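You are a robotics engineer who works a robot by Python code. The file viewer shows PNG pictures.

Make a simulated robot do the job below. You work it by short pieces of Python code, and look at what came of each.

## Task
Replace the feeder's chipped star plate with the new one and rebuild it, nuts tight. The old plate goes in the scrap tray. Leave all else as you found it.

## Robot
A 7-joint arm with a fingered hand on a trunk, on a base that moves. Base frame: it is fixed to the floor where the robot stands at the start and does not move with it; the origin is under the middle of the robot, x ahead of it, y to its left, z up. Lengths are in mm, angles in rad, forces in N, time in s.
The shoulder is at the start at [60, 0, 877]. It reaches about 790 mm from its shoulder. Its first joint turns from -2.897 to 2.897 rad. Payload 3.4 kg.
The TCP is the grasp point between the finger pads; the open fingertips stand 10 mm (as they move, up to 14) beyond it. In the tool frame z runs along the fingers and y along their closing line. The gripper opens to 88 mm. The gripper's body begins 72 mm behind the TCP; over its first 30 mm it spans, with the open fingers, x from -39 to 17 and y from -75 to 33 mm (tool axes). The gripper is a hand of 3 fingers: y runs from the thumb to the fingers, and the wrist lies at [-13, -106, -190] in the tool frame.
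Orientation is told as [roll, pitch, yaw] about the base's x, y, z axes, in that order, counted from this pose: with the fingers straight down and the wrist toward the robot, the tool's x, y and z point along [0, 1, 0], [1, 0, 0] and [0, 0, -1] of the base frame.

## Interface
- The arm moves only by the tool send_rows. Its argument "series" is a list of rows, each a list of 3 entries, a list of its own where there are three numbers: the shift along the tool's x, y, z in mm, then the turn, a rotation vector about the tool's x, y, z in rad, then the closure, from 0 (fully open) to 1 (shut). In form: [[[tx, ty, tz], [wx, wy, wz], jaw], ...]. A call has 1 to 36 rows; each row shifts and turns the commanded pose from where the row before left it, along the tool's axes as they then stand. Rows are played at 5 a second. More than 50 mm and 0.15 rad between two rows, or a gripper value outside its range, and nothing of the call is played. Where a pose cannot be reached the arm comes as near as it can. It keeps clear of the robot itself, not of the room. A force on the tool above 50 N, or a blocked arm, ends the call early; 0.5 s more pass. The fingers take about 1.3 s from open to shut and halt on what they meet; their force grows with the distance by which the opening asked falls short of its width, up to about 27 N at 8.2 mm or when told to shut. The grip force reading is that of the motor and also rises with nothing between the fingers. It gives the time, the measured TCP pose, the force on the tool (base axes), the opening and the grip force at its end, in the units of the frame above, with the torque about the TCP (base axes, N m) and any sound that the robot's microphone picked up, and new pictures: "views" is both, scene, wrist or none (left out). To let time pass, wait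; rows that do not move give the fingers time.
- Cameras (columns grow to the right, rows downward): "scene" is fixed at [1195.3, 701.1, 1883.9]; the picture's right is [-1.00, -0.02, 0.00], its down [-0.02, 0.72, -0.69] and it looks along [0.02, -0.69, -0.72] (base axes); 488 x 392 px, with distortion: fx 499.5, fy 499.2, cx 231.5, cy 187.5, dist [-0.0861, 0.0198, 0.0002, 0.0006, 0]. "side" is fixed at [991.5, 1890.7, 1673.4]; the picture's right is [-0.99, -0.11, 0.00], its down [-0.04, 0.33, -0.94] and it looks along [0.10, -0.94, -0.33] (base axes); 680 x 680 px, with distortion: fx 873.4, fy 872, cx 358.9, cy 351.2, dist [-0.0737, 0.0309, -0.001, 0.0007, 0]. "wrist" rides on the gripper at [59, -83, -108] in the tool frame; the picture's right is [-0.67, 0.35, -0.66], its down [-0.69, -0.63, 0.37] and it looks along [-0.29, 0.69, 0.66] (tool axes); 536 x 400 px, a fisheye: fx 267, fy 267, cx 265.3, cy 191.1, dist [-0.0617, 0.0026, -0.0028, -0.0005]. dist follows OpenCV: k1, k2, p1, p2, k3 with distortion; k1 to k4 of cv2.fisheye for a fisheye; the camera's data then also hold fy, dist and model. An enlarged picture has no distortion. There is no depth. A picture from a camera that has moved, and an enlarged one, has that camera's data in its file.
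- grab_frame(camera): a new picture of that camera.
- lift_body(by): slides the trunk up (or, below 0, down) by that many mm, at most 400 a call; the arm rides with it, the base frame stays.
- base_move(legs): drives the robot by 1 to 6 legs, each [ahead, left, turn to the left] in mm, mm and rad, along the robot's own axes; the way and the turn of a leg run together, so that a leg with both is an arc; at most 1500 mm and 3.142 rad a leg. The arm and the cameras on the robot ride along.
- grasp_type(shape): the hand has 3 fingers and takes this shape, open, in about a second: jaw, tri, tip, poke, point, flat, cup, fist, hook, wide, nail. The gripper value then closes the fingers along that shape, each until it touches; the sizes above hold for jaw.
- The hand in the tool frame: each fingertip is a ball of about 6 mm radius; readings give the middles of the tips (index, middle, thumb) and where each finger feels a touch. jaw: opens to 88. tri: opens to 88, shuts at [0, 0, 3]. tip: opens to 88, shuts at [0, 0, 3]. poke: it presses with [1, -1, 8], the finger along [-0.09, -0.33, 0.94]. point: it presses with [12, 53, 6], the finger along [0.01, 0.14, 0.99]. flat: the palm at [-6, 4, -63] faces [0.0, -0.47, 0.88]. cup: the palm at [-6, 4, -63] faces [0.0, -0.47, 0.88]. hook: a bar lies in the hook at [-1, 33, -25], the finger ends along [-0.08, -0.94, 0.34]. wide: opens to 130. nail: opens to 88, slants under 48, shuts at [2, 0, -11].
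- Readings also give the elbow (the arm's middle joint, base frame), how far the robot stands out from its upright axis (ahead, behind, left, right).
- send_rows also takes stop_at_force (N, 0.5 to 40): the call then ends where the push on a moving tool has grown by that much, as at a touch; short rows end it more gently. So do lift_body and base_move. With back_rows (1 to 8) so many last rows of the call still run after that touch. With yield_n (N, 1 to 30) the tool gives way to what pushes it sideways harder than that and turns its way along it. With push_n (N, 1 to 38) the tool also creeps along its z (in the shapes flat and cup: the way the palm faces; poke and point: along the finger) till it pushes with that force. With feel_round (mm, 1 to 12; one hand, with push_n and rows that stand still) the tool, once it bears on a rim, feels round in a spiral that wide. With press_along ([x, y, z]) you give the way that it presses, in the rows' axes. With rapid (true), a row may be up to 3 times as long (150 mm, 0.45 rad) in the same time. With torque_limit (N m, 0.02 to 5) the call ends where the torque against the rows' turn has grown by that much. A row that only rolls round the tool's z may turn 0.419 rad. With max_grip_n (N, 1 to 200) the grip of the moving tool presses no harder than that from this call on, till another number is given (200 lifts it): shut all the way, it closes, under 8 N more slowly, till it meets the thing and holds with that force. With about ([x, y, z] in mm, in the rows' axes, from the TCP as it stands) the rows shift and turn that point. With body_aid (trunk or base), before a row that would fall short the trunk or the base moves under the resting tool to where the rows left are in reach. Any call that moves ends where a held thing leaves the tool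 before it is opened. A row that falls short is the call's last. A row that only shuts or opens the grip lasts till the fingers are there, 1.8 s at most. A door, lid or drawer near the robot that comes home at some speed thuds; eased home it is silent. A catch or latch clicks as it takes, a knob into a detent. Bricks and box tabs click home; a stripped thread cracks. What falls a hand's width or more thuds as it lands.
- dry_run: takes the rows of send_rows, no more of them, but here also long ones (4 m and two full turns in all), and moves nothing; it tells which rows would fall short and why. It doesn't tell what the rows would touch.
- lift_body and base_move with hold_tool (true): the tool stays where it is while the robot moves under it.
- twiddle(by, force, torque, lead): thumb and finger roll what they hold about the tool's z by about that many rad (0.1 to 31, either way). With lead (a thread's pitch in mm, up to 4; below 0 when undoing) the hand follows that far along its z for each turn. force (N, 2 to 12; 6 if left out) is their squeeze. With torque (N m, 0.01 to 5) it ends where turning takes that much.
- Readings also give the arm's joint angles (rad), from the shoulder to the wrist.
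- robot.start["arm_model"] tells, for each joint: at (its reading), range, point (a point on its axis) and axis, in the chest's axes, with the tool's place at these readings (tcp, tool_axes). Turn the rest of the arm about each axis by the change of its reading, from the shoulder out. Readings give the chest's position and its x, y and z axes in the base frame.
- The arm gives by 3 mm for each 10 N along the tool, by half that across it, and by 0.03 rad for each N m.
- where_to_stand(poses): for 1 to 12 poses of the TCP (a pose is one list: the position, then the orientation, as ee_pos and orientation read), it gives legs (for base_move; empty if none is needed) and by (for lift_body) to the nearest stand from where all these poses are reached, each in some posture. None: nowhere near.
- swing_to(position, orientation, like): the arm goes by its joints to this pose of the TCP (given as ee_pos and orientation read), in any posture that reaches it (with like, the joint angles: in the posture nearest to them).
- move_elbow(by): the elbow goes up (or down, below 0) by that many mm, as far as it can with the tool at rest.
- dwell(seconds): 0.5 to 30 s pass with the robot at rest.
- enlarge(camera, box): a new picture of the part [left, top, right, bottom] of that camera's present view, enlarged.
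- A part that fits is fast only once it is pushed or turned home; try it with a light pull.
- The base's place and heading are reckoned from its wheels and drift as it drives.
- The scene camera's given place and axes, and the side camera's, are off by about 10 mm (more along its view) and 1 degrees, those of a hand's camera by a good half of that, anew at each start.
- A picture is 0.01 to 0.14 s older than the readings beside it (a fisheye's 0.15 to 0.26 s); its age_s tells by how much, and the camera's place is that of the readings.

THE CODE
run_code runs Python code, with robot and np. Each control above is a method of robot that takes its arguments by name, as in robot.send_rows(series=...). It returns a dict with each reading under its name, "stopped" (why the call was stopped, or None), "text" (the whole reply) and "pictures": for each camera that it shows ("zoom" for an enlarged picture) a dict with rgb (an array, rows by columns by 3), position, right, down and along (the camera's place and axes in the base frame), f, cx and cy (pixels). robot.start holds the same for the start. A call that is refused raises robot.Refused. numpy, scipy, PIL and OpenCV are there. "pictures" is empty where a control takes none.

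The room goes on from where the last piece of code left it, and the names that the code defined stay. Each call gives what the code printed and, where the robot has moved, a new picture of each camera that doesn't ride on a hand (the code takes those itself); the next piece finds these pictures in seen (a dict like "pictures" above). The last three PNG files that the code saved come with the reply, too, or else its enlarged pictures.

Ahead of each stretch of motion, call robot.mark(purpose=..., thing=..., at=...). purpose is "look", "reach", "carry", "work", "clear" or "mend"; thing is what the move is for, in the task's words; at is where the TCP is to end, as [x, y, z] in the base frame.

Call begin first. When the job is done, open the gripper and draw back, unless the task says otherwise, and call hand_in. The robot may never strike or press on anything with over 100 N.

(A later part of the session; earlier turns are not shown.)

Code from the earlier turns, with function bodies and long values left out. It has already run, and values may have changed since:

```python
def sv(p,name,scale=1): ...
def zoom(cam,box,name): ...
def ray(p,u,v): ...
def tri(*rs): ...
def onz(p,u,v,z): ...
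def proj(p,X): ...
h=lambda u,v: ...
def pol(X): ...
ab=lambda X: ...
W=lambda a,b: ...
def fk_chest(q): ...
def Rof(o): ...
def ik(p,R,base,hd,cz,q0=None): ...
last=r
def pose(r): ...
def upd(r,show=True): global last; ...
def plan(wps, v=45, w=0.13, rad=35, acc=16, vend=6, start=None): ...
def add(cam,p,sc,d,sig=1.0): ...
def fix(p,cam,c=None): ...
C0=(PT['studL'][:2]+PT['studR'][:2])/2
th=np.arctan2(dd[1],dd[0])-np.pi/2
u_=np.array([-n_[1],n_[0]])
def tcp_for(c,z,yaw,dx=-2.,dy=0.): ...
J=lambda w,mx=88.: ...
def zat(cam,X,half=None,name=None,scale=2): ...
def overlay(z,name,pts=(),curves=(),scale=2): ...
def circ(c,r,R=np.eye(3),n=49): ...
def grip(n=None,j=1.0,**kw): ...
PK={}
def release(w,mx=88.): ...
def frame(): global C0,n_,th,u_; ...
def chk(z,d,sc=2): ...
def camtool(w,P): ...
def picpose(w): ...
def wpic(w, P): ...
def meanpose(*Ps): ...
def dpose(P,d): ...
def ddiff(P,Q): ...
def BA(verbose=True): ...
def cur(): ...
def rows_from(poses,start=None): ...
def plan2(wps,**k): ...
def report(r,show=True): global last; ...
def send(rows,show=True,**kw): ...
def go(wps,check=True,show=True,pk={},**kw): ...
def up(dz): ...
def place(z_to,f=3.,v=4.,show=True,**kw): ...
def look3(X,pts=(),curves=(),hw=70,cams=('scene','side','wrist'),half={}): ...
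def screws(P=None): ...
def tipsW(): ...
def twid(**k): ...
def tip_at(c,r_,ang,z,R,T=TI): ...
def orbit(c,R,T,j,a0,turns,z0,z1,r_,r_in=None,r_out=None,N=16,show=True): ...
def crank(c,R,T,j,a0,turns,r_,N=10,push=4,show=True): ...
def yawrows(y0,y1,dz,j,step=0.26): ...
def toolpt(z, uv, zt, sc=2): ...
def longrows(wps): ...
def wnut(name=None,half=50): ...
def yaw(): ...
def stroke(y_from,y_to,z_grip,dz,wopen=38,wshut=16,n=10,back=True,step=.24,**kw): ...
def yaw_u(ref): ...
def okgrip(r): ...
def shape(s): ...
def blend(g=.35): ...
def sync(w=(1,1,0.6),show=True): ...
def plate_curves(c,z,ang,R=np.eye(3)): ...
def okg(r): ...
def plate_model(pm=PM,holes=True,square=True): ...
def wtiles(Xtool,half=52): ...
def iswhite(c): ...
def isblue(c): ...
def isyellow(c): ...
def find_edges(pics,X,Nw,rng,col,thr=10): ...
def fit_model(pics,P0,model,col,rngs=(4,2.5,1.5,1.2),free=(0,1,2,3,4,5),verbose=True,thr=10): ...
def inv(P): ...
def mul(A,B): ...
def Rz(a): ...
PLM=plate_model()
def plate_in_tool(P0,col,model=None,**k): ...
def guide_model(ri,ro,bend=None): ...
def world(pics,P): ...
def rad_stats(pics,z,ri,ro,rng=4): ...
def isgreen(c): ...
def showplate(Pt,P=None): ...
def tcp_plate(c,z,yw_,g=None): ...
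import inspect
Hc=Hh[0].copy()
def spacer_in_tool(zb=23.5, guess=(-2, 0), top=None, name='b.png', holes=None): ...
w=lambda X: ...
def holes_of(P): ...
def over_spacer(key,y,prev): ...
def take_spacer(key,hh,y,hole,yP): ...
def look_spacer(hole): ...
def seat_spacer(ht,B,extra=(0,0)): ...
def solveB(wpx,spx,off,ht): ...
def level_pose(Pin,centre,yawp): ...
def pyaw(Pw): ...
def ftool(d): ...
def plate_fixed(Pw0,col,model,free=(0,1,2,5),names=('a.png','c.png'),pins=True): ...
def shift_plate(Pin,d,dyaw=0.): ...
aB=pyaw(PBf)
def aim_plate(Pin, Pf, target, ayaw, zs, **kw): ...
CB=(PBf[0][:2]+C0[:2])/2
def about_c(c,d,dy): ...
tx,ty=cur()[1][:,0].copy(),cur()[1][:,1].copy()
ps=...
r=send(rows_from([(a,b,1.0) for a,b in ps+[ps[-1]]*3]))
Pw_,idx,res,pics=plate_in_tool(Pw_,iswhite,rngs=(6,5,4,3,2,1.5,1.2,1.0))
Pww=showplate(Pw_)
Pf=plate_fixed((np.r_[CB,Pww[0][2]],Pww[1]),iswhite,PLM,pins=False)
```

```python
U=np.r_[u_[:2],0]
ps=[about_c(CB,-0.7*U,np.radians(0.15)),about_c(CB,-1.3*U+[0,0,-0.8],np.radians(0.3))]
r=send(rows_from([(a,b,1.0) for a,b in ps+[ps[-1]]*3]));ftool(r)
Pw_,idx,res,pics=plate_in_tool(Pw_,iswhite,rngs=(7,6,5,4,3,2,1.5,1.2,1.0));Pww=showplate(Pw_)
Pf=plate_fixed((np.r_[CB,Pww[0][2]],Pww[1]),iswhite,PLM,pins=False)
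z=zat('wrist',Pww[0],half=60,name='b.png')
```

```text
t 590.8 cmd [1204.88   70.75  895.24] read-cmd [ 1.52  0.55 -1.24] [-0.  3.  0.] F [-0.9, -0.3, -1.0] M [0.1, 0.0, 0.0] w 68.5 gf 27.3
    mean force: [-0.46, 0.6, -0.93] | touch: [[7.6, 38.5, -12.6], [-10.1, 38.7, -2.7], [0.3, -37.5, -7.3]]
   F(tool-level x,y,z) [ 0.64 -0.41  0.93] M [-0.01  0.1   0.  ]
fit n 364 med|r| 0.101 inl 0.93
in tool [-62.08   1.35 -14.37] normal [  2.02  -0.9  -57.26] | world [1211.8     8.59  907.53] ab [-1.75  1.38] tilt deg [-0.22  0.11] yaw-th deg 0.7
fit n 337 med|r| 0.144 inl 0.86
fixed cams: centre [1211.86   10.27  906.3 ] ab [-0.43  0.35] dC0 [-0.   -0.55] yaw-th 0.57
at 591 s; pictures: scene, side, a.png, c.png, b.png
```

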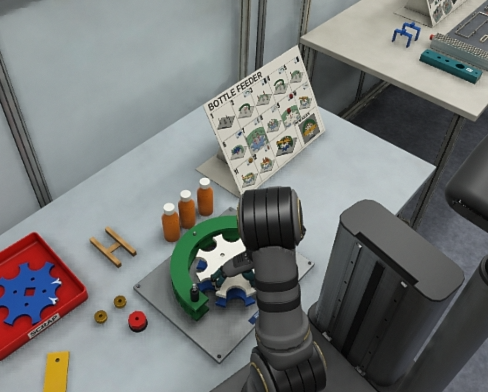

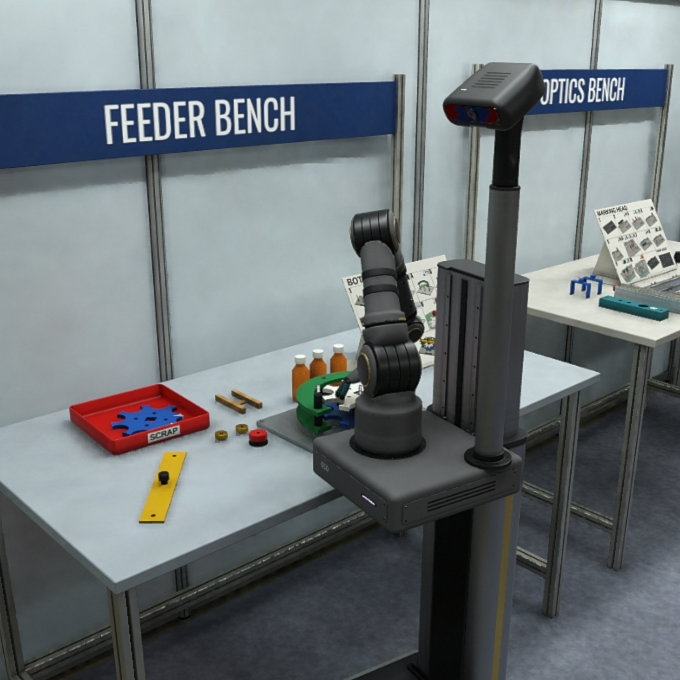

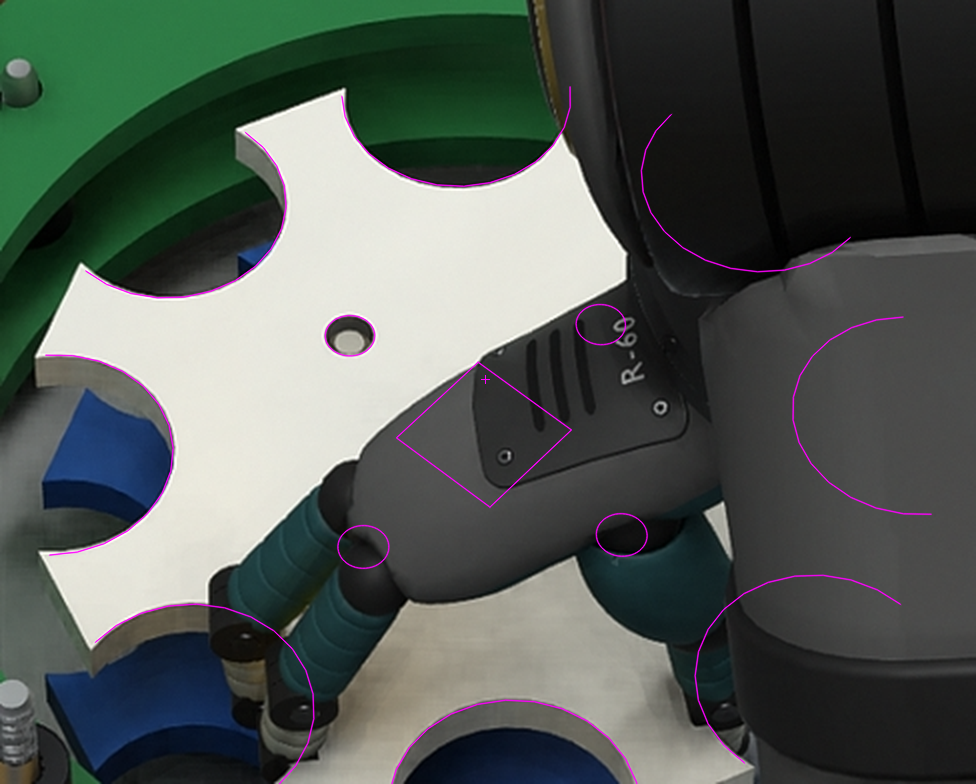

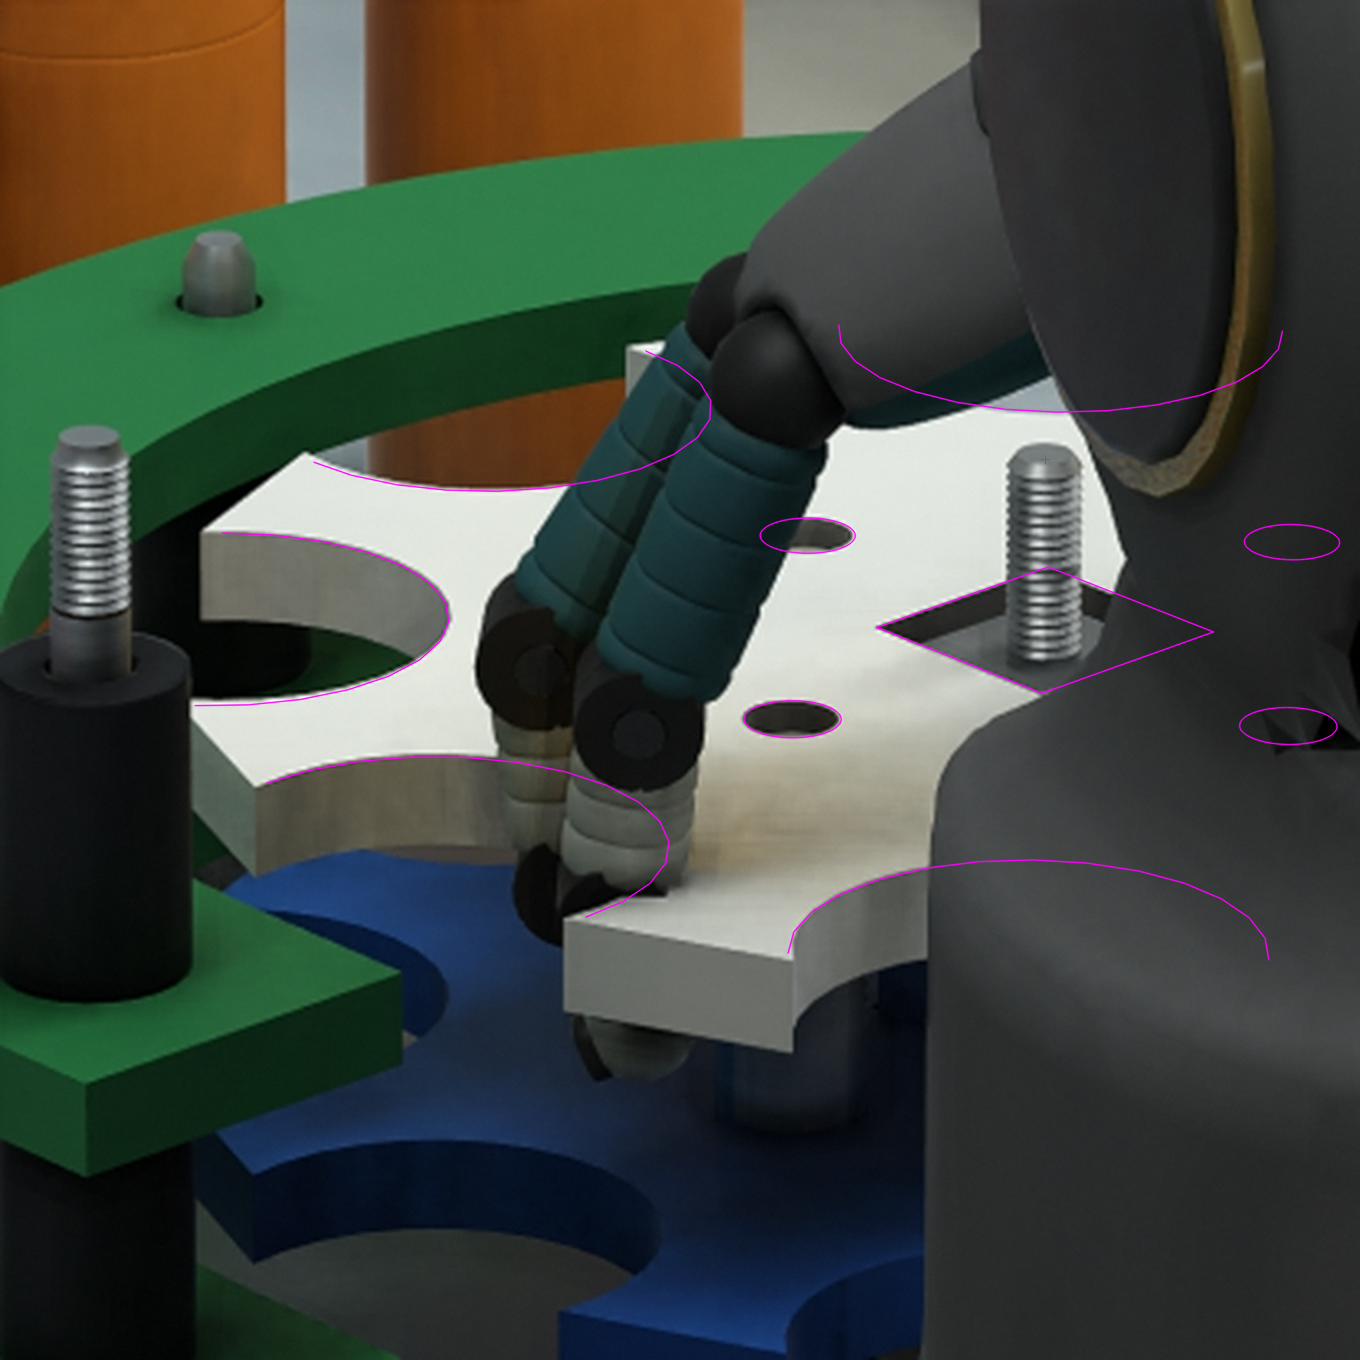

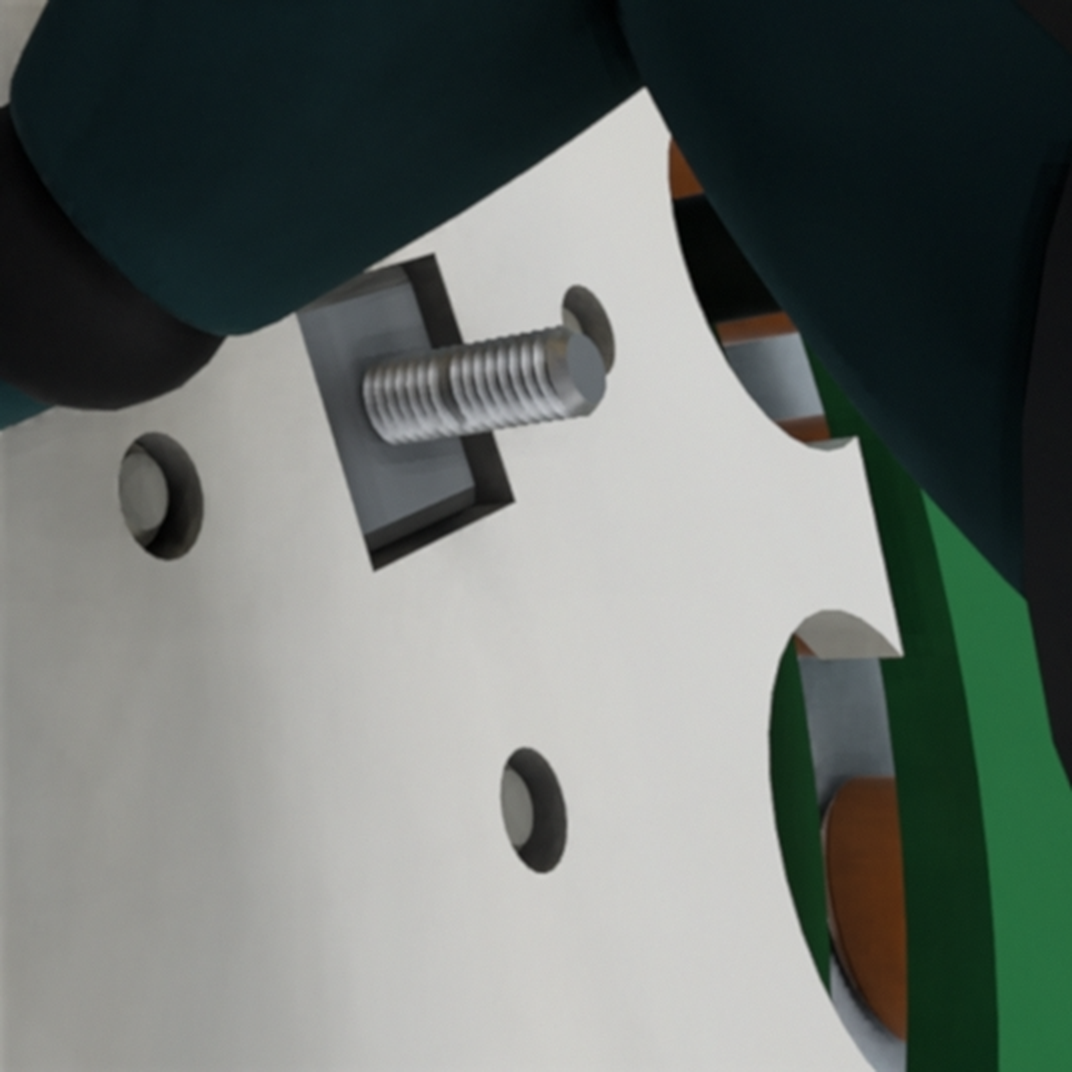

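```python
robot.mark(purpose='clear',thing='white star plate',at=[float(x) for x in up(90)])
r=send([[[0,0,1.0],[0,0,0],1.0],[[0,0,0],[0,0,0],0.24],[[0,0,0],[0,0,0],0.17],[[0,0,0],[0,0,0],0.1],[[0,0,0],[0,0,0],0.0],[[0,0,0],[0,0,0],0.0]])
Pw_,idx,res,pics=plate_in_tool(Pw_,iswhite,rngs=(3,2,1.5,1.2,1.0));Pww=showplate(Pw_)
Pf=plate_fixed((np.r_[CB,905.5],Rz(pyaw(Pww))),iswhite,PLM,pins=False)
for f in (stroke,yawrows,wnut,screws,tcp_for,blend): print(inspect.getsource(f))
print(PK)
```

```text
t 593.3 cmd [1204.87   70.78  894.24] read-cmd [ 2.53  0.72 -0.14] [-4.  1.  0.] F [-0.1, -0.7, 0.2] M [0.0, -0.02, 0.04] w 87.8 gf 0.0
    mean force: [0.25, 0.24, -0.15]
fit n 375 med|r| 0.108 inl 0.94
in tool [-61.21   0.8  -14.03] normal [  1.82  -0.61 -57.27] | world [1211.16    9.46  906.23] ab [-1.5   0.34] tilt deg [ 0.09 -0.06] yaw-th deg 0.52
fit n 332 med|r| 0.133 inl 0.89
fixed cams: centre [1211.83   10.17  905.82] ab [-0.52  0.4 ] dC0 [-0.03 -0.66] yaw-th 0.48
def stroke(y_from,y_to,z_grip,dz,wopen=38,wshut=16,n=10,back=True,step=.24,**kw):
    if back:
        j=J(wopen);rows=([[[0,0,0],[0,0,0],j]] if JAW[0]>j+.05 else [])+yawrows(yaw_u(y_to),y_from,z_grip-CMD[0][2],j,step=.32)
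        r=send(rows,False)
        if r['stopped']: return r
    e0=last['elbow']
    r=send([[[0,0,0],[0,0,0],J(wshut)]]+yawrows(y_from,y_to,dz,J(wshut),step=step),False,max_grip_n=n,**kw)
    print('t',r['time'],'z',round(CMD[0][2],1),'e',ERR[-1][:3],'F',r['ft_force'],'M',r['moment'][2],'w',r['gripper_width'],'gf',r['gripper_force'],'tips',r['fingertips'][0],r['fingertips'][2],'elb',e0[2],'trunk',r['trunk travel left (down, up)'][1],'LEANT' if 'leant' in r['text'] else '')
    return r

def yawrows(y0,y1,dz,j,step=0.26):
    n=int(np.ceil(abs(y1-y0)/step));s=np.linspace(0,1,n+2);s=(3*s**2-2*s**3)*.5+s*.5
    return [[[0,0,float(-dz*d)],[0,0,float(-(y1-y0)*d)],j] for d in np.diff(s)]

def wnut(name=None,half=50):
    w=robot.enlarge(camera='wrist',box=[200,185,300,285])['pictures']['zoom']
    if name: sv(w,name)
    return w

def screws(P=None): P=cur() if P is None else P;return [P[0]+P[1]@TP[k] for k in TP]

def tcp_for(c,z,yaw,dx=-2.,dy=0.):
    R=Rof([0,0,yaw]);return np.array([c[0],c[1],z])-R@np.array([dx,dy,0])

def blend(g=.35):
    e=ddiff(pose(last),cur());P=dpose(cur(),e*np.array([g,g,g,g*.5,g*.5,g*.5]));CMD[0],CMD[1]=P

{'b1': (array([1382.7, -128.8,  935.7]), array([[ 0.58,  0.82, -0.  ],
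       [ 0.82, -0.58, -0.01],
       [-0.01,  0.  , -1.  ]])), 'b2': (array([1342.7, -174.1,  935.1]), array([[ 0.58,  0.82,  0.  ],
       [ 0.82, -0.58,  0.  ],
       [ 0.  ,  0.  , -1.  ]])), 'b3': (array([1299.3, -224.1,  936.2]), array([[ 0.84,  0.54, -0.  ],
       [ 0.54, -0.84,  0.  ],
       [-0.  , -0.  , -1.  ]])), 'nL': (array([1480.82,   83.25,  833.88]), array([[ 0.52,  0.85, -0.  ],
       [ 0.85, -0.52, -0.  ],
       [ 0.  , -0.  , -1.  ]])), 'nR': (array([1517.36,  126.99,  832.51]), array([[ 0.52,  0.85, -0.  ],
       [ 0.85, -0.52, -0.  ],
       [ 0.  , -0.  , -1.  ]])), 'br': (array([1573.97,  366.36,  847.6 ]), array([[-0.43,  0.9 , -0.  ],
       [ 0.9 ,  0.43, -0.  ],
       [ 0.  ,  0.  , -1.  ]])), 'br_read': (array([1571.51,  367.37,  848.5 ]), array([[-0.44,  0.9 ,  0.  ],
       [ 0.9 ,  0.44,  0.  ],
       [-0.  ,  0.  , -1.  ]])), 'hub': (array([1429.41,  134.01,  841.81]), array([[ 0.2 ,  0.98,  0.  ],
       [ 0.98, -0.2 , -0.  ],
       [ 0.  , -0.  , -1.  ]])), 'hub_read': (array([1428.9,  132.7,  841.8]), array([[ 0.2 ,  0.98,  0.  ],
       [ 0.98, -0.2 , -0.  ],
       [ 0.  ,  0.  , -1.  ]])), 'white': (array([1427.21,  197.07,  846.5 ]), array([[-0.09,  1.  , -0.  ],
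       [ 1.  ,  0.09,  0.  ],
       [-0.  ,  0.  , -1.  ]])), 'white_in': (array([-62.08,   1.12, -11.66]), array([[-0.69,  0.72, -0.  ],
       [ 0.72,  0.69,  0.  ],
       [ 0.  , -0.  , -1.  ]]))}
at 593 s; pictures: scene, side, a.png, c.png
```

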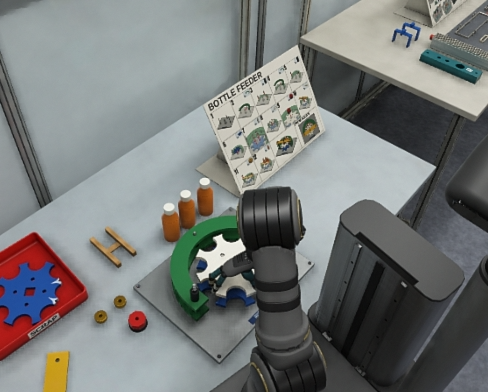

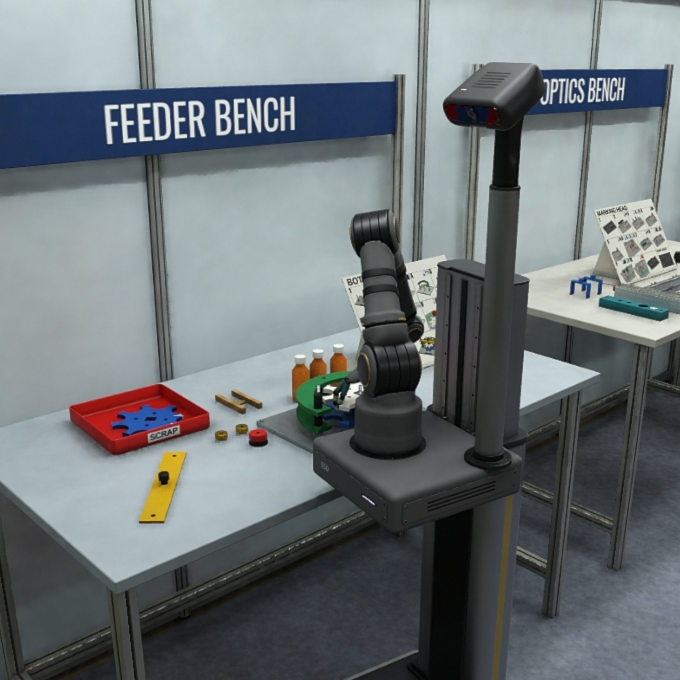

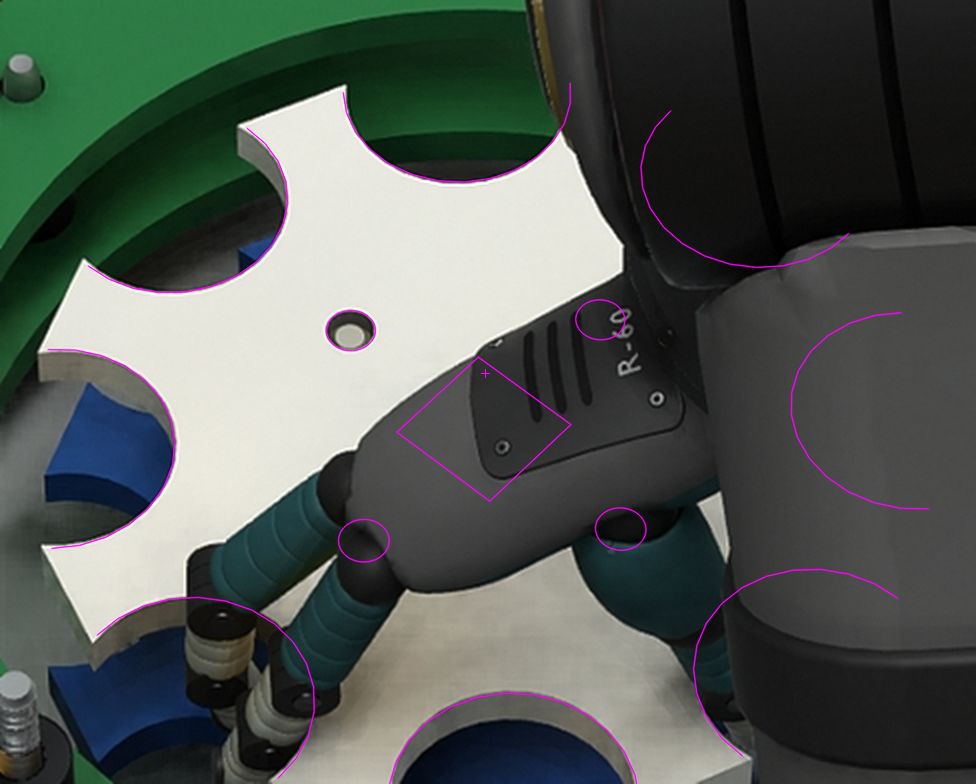

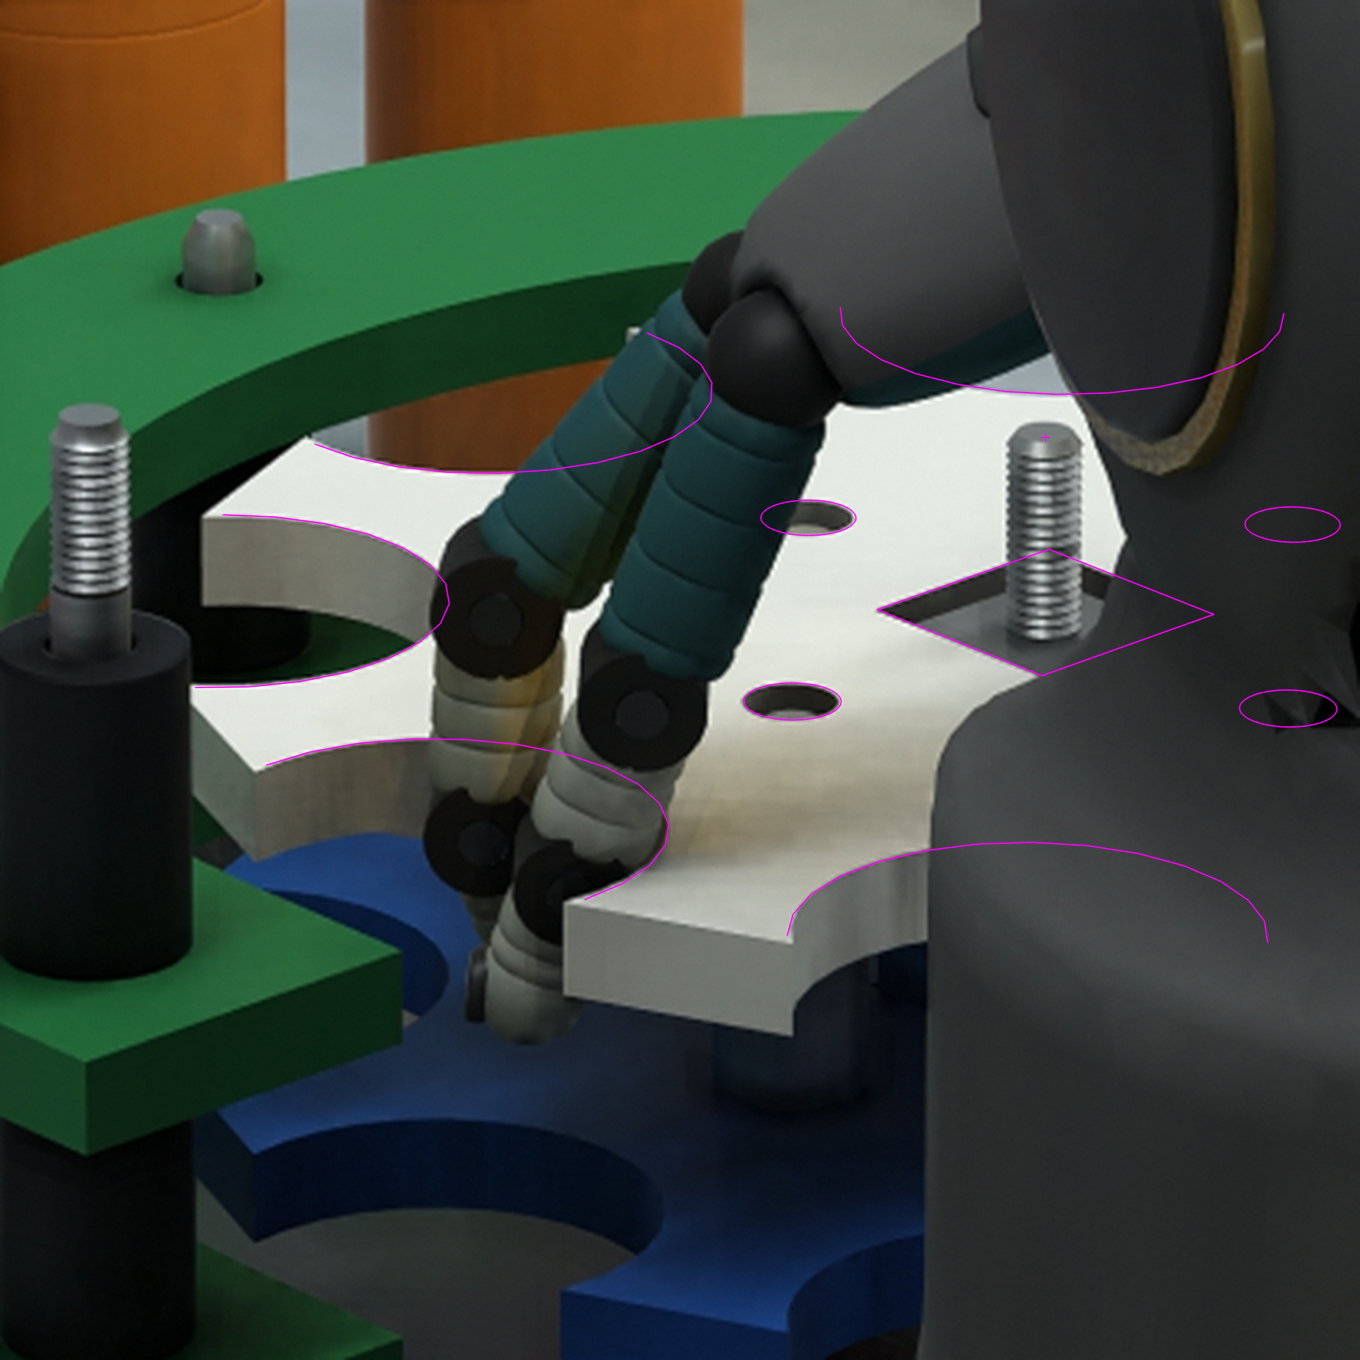

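```python
def poly_model(n,af,rh=None,k=6):
    P=[];N=[]
    for i in range(n):
        a=2*np.pi*i/n;d=np.array([np.cos(a),np.sin(a),0]);t=np.array([-d[1],d[0],0]);hw=af/2*np.tan(np.pi/n)
        for s in np.linspace(-.75,.75,k): P.append(af/2*d+s*hw*t);N.append(d)
    if rh:
        for a in np.arange(16)*np.pi/8: d=np.array([np.cos(a),np.sin(a),0]);P.append(rh*d);N.append(-d)
    return np.array(P),np.array(N)
def poly_curve(P,n,af): return P[0]+np.array([[af/2/np.cos(np.pi/n)*np.cos((i+.5)*2*np.pi/n),af/2/np.cos(np.pi/n)*np.sin((i+.5)*2*np.pi/n),0] for i in range(n+1)])@P[1].T
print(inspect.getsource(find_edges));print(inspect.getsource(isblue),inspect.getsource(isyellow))
zs=[zat('scene',Hc,half=20),zat('side',Hc,half=20)]
PH=(Hc.copy(),Rz(-0.2))
for z,nm in zip(zs,('a.png','c.png')): overlay(z,nm,[Hc],[poly_curve(PH,8,39),circ(Hc,4.5)],scale=2 if nm=='a.png' else 1)
p,R=cur();yH=-0.2+np.pi/2
wp=[(np.r_[p[:2],995],yaw(),0.3),(np.r_[Hc[:2],995],yH,.4),(np.r_[Hc[:2],842],yH,.4),(np.r_[Hc[:2],1010],yH,.4),(np.r_[C0[:2],1010],2.85,.4),(np.r_[C0[:2],930],2.85,.4),(np.r_[C0[:2],930],1.3,.4),(np.r_[C0[:2],930],-0.29,.4)]
d=robot.dry_run(series=longrows(wp));print(d['text'])
```

```text
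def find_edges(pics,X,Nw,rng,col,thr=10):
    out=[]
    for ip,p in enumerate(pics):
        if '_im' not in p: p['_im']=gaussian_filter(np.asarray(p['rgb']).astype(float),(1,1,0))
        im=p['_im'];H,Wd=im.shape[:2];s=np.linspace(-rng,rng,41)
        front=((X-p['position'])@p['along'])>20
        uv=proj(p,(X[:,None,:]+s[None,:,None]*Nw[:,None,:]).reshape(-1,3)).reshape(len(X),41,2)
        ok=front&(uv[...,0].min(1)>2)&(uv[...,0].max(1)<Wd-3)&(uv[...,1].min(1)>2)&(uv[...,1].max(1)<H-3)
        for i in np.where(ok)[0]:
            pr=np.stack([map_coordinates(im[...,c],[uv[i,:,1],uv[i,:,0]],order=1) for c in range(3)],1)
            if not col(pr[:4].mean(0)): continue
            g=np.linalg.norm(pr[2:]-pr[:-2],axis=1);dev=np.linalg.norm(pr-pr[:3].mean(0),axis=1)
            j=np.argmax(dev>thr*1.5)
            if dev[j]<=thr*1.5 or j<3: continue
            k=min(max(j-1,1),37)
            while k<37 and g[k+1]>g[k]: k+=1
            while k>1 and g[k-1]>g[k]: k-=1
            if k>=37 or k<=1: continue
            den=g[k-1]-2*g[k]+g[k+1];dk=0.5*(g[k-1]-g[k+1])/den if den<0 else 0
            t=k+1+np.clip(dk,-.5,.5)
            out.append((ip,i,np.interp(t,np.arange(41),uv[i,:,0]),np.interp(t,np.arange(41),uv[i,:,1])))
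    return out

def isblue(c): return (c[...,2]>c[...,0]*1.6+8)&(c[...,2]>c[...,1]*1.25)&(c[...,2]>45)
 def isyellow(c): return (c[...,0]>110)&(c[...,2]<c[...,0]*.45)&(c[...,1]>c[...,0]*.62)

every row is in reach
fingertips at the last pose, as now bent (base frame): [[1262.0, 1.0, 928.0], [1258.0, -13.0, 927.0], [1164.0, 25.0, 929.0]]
at 593 s; pictures: scene, side, a.png, c.png
```

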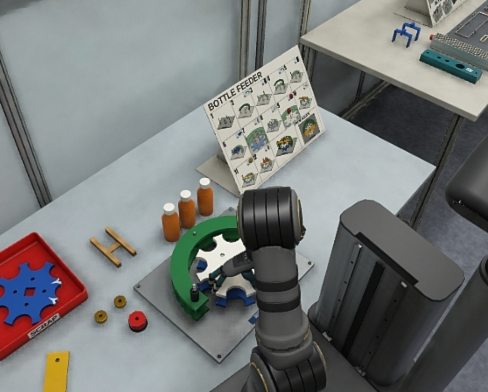

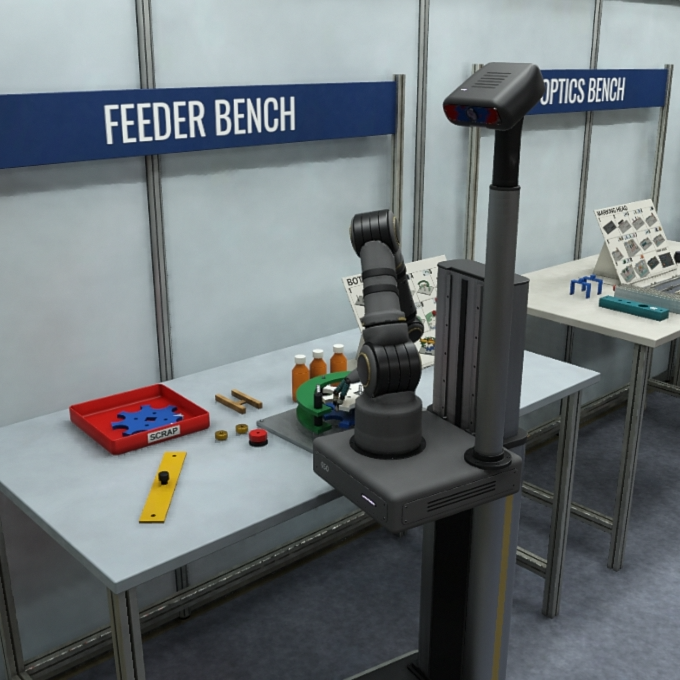

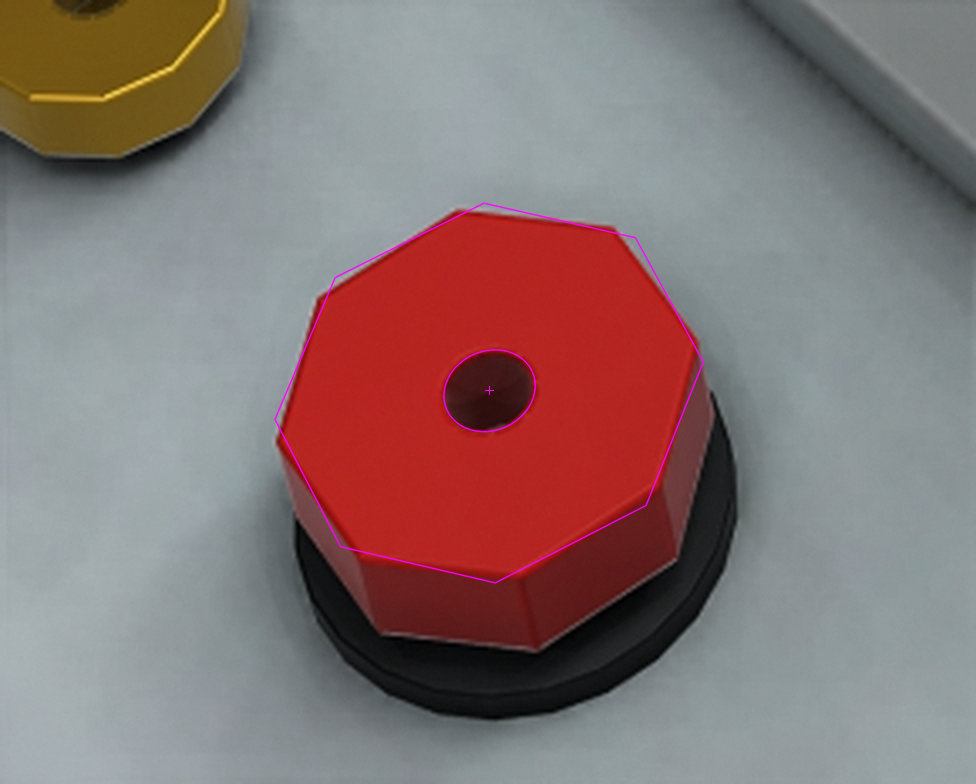

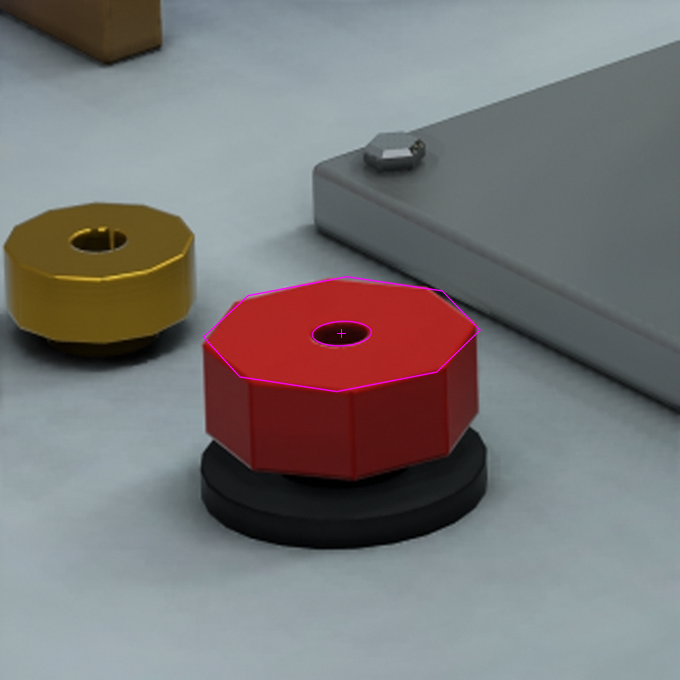

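```python
def isred(c): return (c[...,0]>c[...,1]*2.2)&(c[...,0]>70)
HM=poly_model(8,38.8,4.5)
PH,idx,res=fit_model([fix(z,z['cam']) for z in zs],(Hc.copy(),Rz(-0.09)),HM,isred,rngs=(2,1.5,1),free=(0,1,2,5));print(PH[0],pyaw(PH))
yH=pyaw(PH)+np.pi/2;sync();p,R=cur();TH=np.r_[PH[0][:2],PH[0][2]-4.2]
robot.mark(purpose='reach',thing='hub nut',at=[float(x) for x in TH])
r=go([(np.r_[p[:2],922],R,0.0),(np.r_[p[:2],998],yaw()+0.15,0.1),(np.r_[TH[:2],998],yH,J(56)),(np.r_[TH[:2],864],yH,J(56))],pk=dict(v=42,rad=26))
print(last['joint angles'])
def nut_in_tool(Pw0,model,col,name='b.png',n=8,af=38.8,free=(0,1,2,5),rngs=(3,2,1.5,1),rh=4.5):
    z=zat('wrist',Pw0[0],half=50);z['raw']=picpose(z);z=wpic(z,cur())
    P,idx,res=fit_model([fix(z,'wrist')],Pw0,model,col,rngs=rngs,free=free)
    overlay(z,name,[P[0]],[poly_curve(P,n,af),P[0]+circ([0,0,0],rh)@P[1].T]);Pi=mul(inv(cur()),P)
    print('nut world',P[0],'yaw',round(pyaw(P),3),'in tool',Pi[0],'tilt',P[1][:2,2]*57.3);return P
PHw=nut_in_tool(PH,HM,isred)
z2=zat('side',cur()[0]+[-20,-20,40],half=70,name='c.png',scale=1)
```

```text
fit n 128 med|r| 0.104 inl 0.9
[1430.19  133.88  846.03] -0.08118194989804162
sync [ 2.53  0.72 -0.14 -4.12  0.63  0.09] [ 2.15  1.66 -1.35 -2.51  2.82 -1.11]
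t 597.4 cmd [1430.19  133.88  864.  ] read-cmd [-0.59 -0.08 -0.5 ] [ 3.  5. -3.] F [-0.1, -0.7, -0.5] M [0.01, 0.0, 0.02] w 56.7 gf 0.1
[1.368, 0.841, -0.166, 1.543, -2.532, -1.309, 0.513]
fit n 53 med|r| 0.124 inl 0.81
nut world [1432.17  136.63  842.7 ] yaw -0.059 in tool [-1.76  2.91 21.3 ] tilt [0. 0.]
at 597 s; pictures: scene, side, b.png, c.png
```

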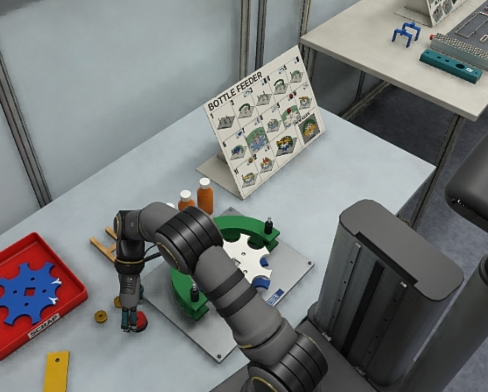

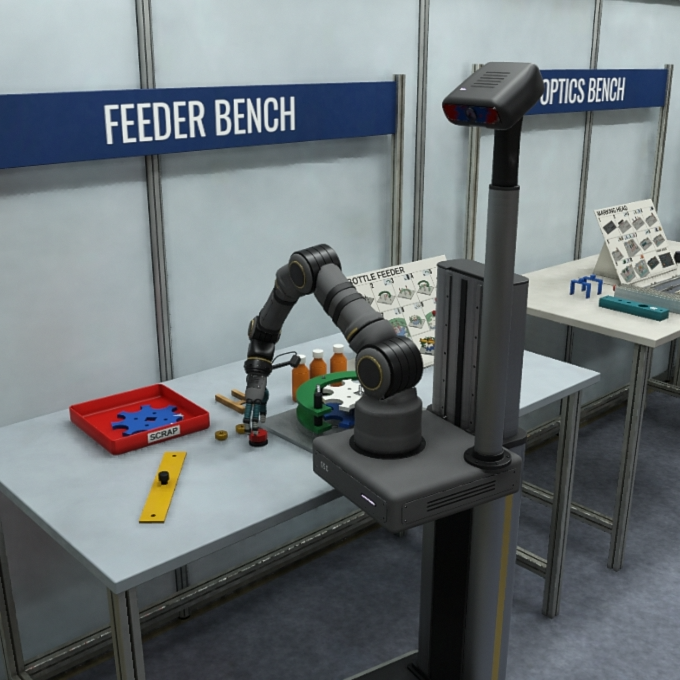

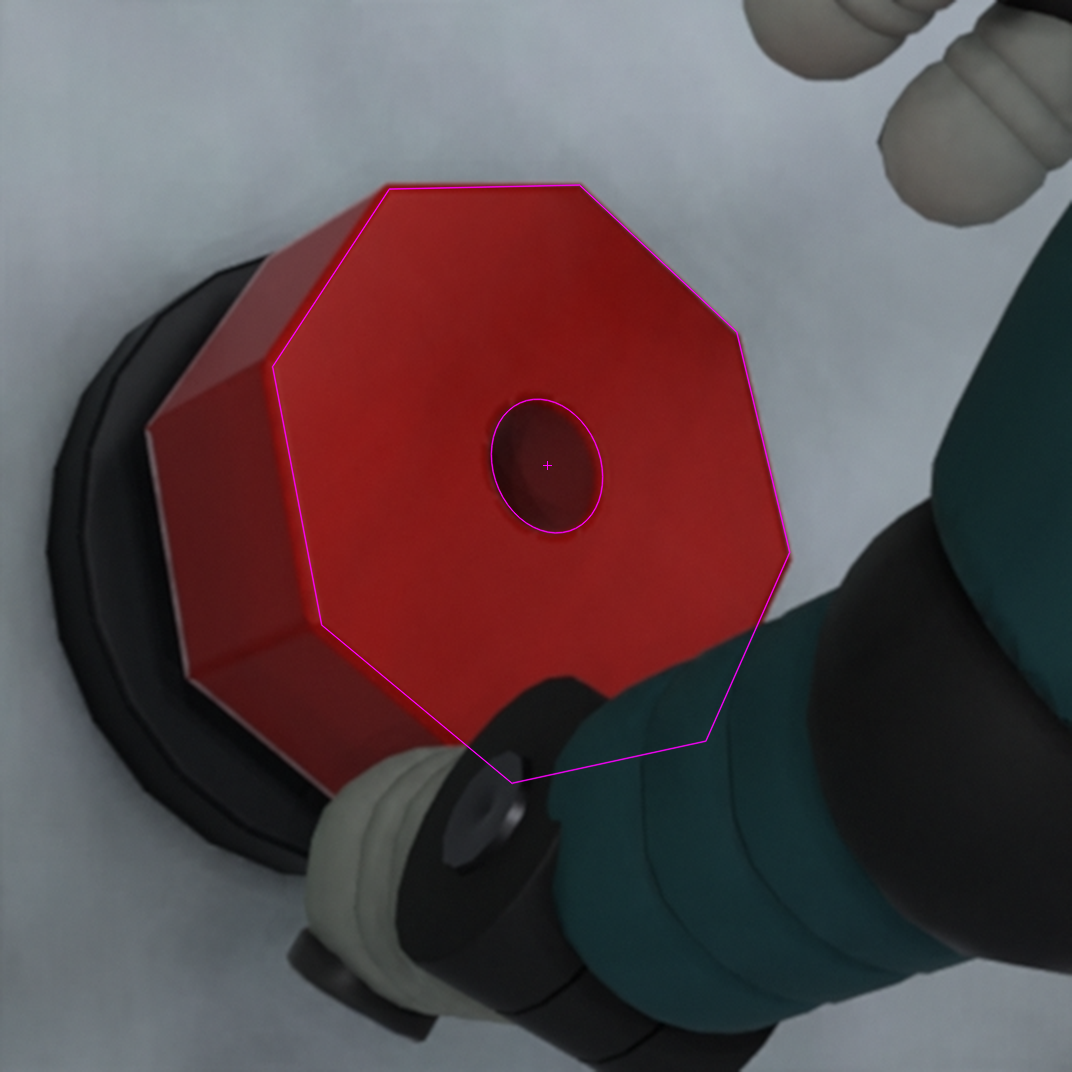

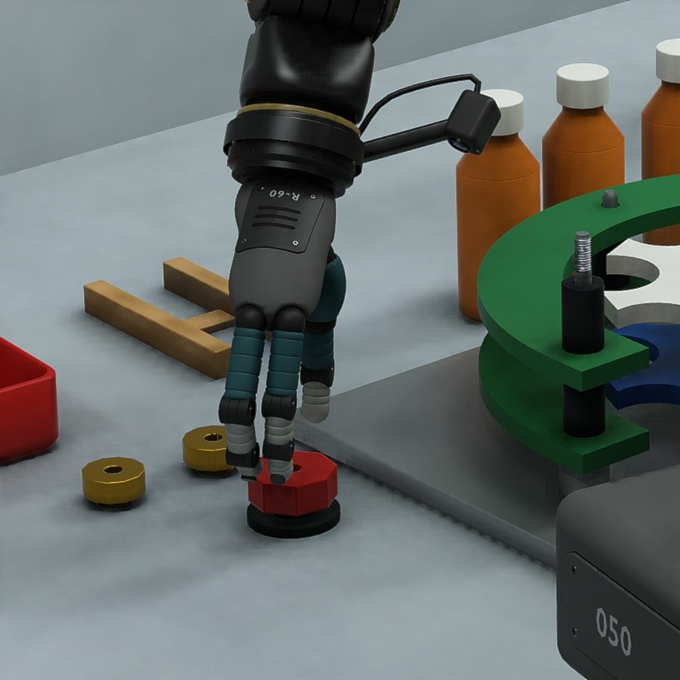

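```python
PHw=nut_in_tool((PH[0]+[0,0,.3],PH[1]),HM,isred,free=(0,1,5))
TH=np.r_[PHw[0][:2],PH[0][2]-4.0];yH=pyaw(PHw)+np.pi/2
r=go([(np.r_[TH[:2],853],yH,J(54)),(TH,yH,J(52))],pk=dict(v=10))
r=grip(12)
YH1,YH0=2.85,2.85-np.pi
robot.mark(purpose='carry',thing='hub nut',at=[float(C0[0]),float(C0[1]),932.0])
r=go([(np.r_[TH[:2],870],yH,1.0),(np.r_[TH[:2],1005],yH+.2,1.0),(np.r_[C0[:2],1005],YH1,1.0),(np.r_[C0[:2],953],YH1,1.0)],pk=dict(v=40,rad=28,w=0.14))
print(last['joint angles'],last['elbow'])
PHi=nut_in_tool((cur()[0]+[0,0,4.0],Rz(YH1)),HM,isred,free=(0,1,5))
Pw_,idx,res,pics=plate_in_tool(mul(inv(cur()),(np.r_[C0[:2],905.8],Rz(th))),iswhite,rngs=(4,3,2,1.5,1.2,1.0));Pww=showplate(Pw_)
z1=zat('scene',np.r_[C0[:2],925],half=41,name='a.png');z2=zat('side',np.r_[C0[:2],930],half=30,name='c.png',scale=1)
```

```text
fit n 53 med|r| 0.178 inl 0.64
nut world [1430.5   133.8   846.33] yaw -0.07 in tool [-0.32 -0.05 17.67] tilt [0. 0.]
t 598.5 cmd [1430.5   133.8   842.03] read-cmd [-0.8   1.    0.37] [3. 4. 2.] F [-0.7, -0.4, 0.5] M [0.0, 0.02, -0.03] w 51.6 gf 0.2
t 600.1 cmd [1430.5   133.8   842.03] read-cmd [-0.7   1.2   0.47] [5. 4. 2.] F [-0.5, -0.4, 0.4] M [0.03, 0.03, 0.01] w 32.1 gf 12.0
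    mean force: [-0.08, 0.04, 0.22] | touch: [[6.0, 17.9, 2.8], [-7.1, 17.6, 3.6], [0.1, -21.2, 3.6]]
   tips [[6.8, 21.9, 2.8], [-9.5, 21.8, 4.1], [-0.1, -23.7, 2.5]]
t 603.9 cmd [1211.86   10.82  953.  ] read-cmd [-1.96  0.58 -1.4 ] [-0.  2.  0.] F [-0.6, 0.4, -0.3] M [0.03, 0.02, 0.01] w 33.5 gf 8.9
    touch: [[5.3, 18.5, 2.8], [-7.0, 18.1, 3.7], [0.0, -21.0, 3.3]]
[0.806, 1.075, -1.335, 1.78, -2.686, -1.386, -1.307] [1345.0, 293.7, 1217.7]
fit n 46 med|r| 0.209 inl 0.76
nut world [1212.3    10.18  957.  ] yaw 2.879 in tool [ 0.49 -0.6  -4.  ] tilt [0. 0.]
fit n 355 med|r| 0.113 inl 0.93
in tool [-0.02 -1.18 45.82] normal [  0.12   0.35 -57.3 ] | world [1212.99   10.51  907.18] ab [0.48 1.07] tilt deg [-0.37 -0.01] yaw-th deg 0.53
at 604 s; pictures: scene, side, b.png, a.png, c.png
```

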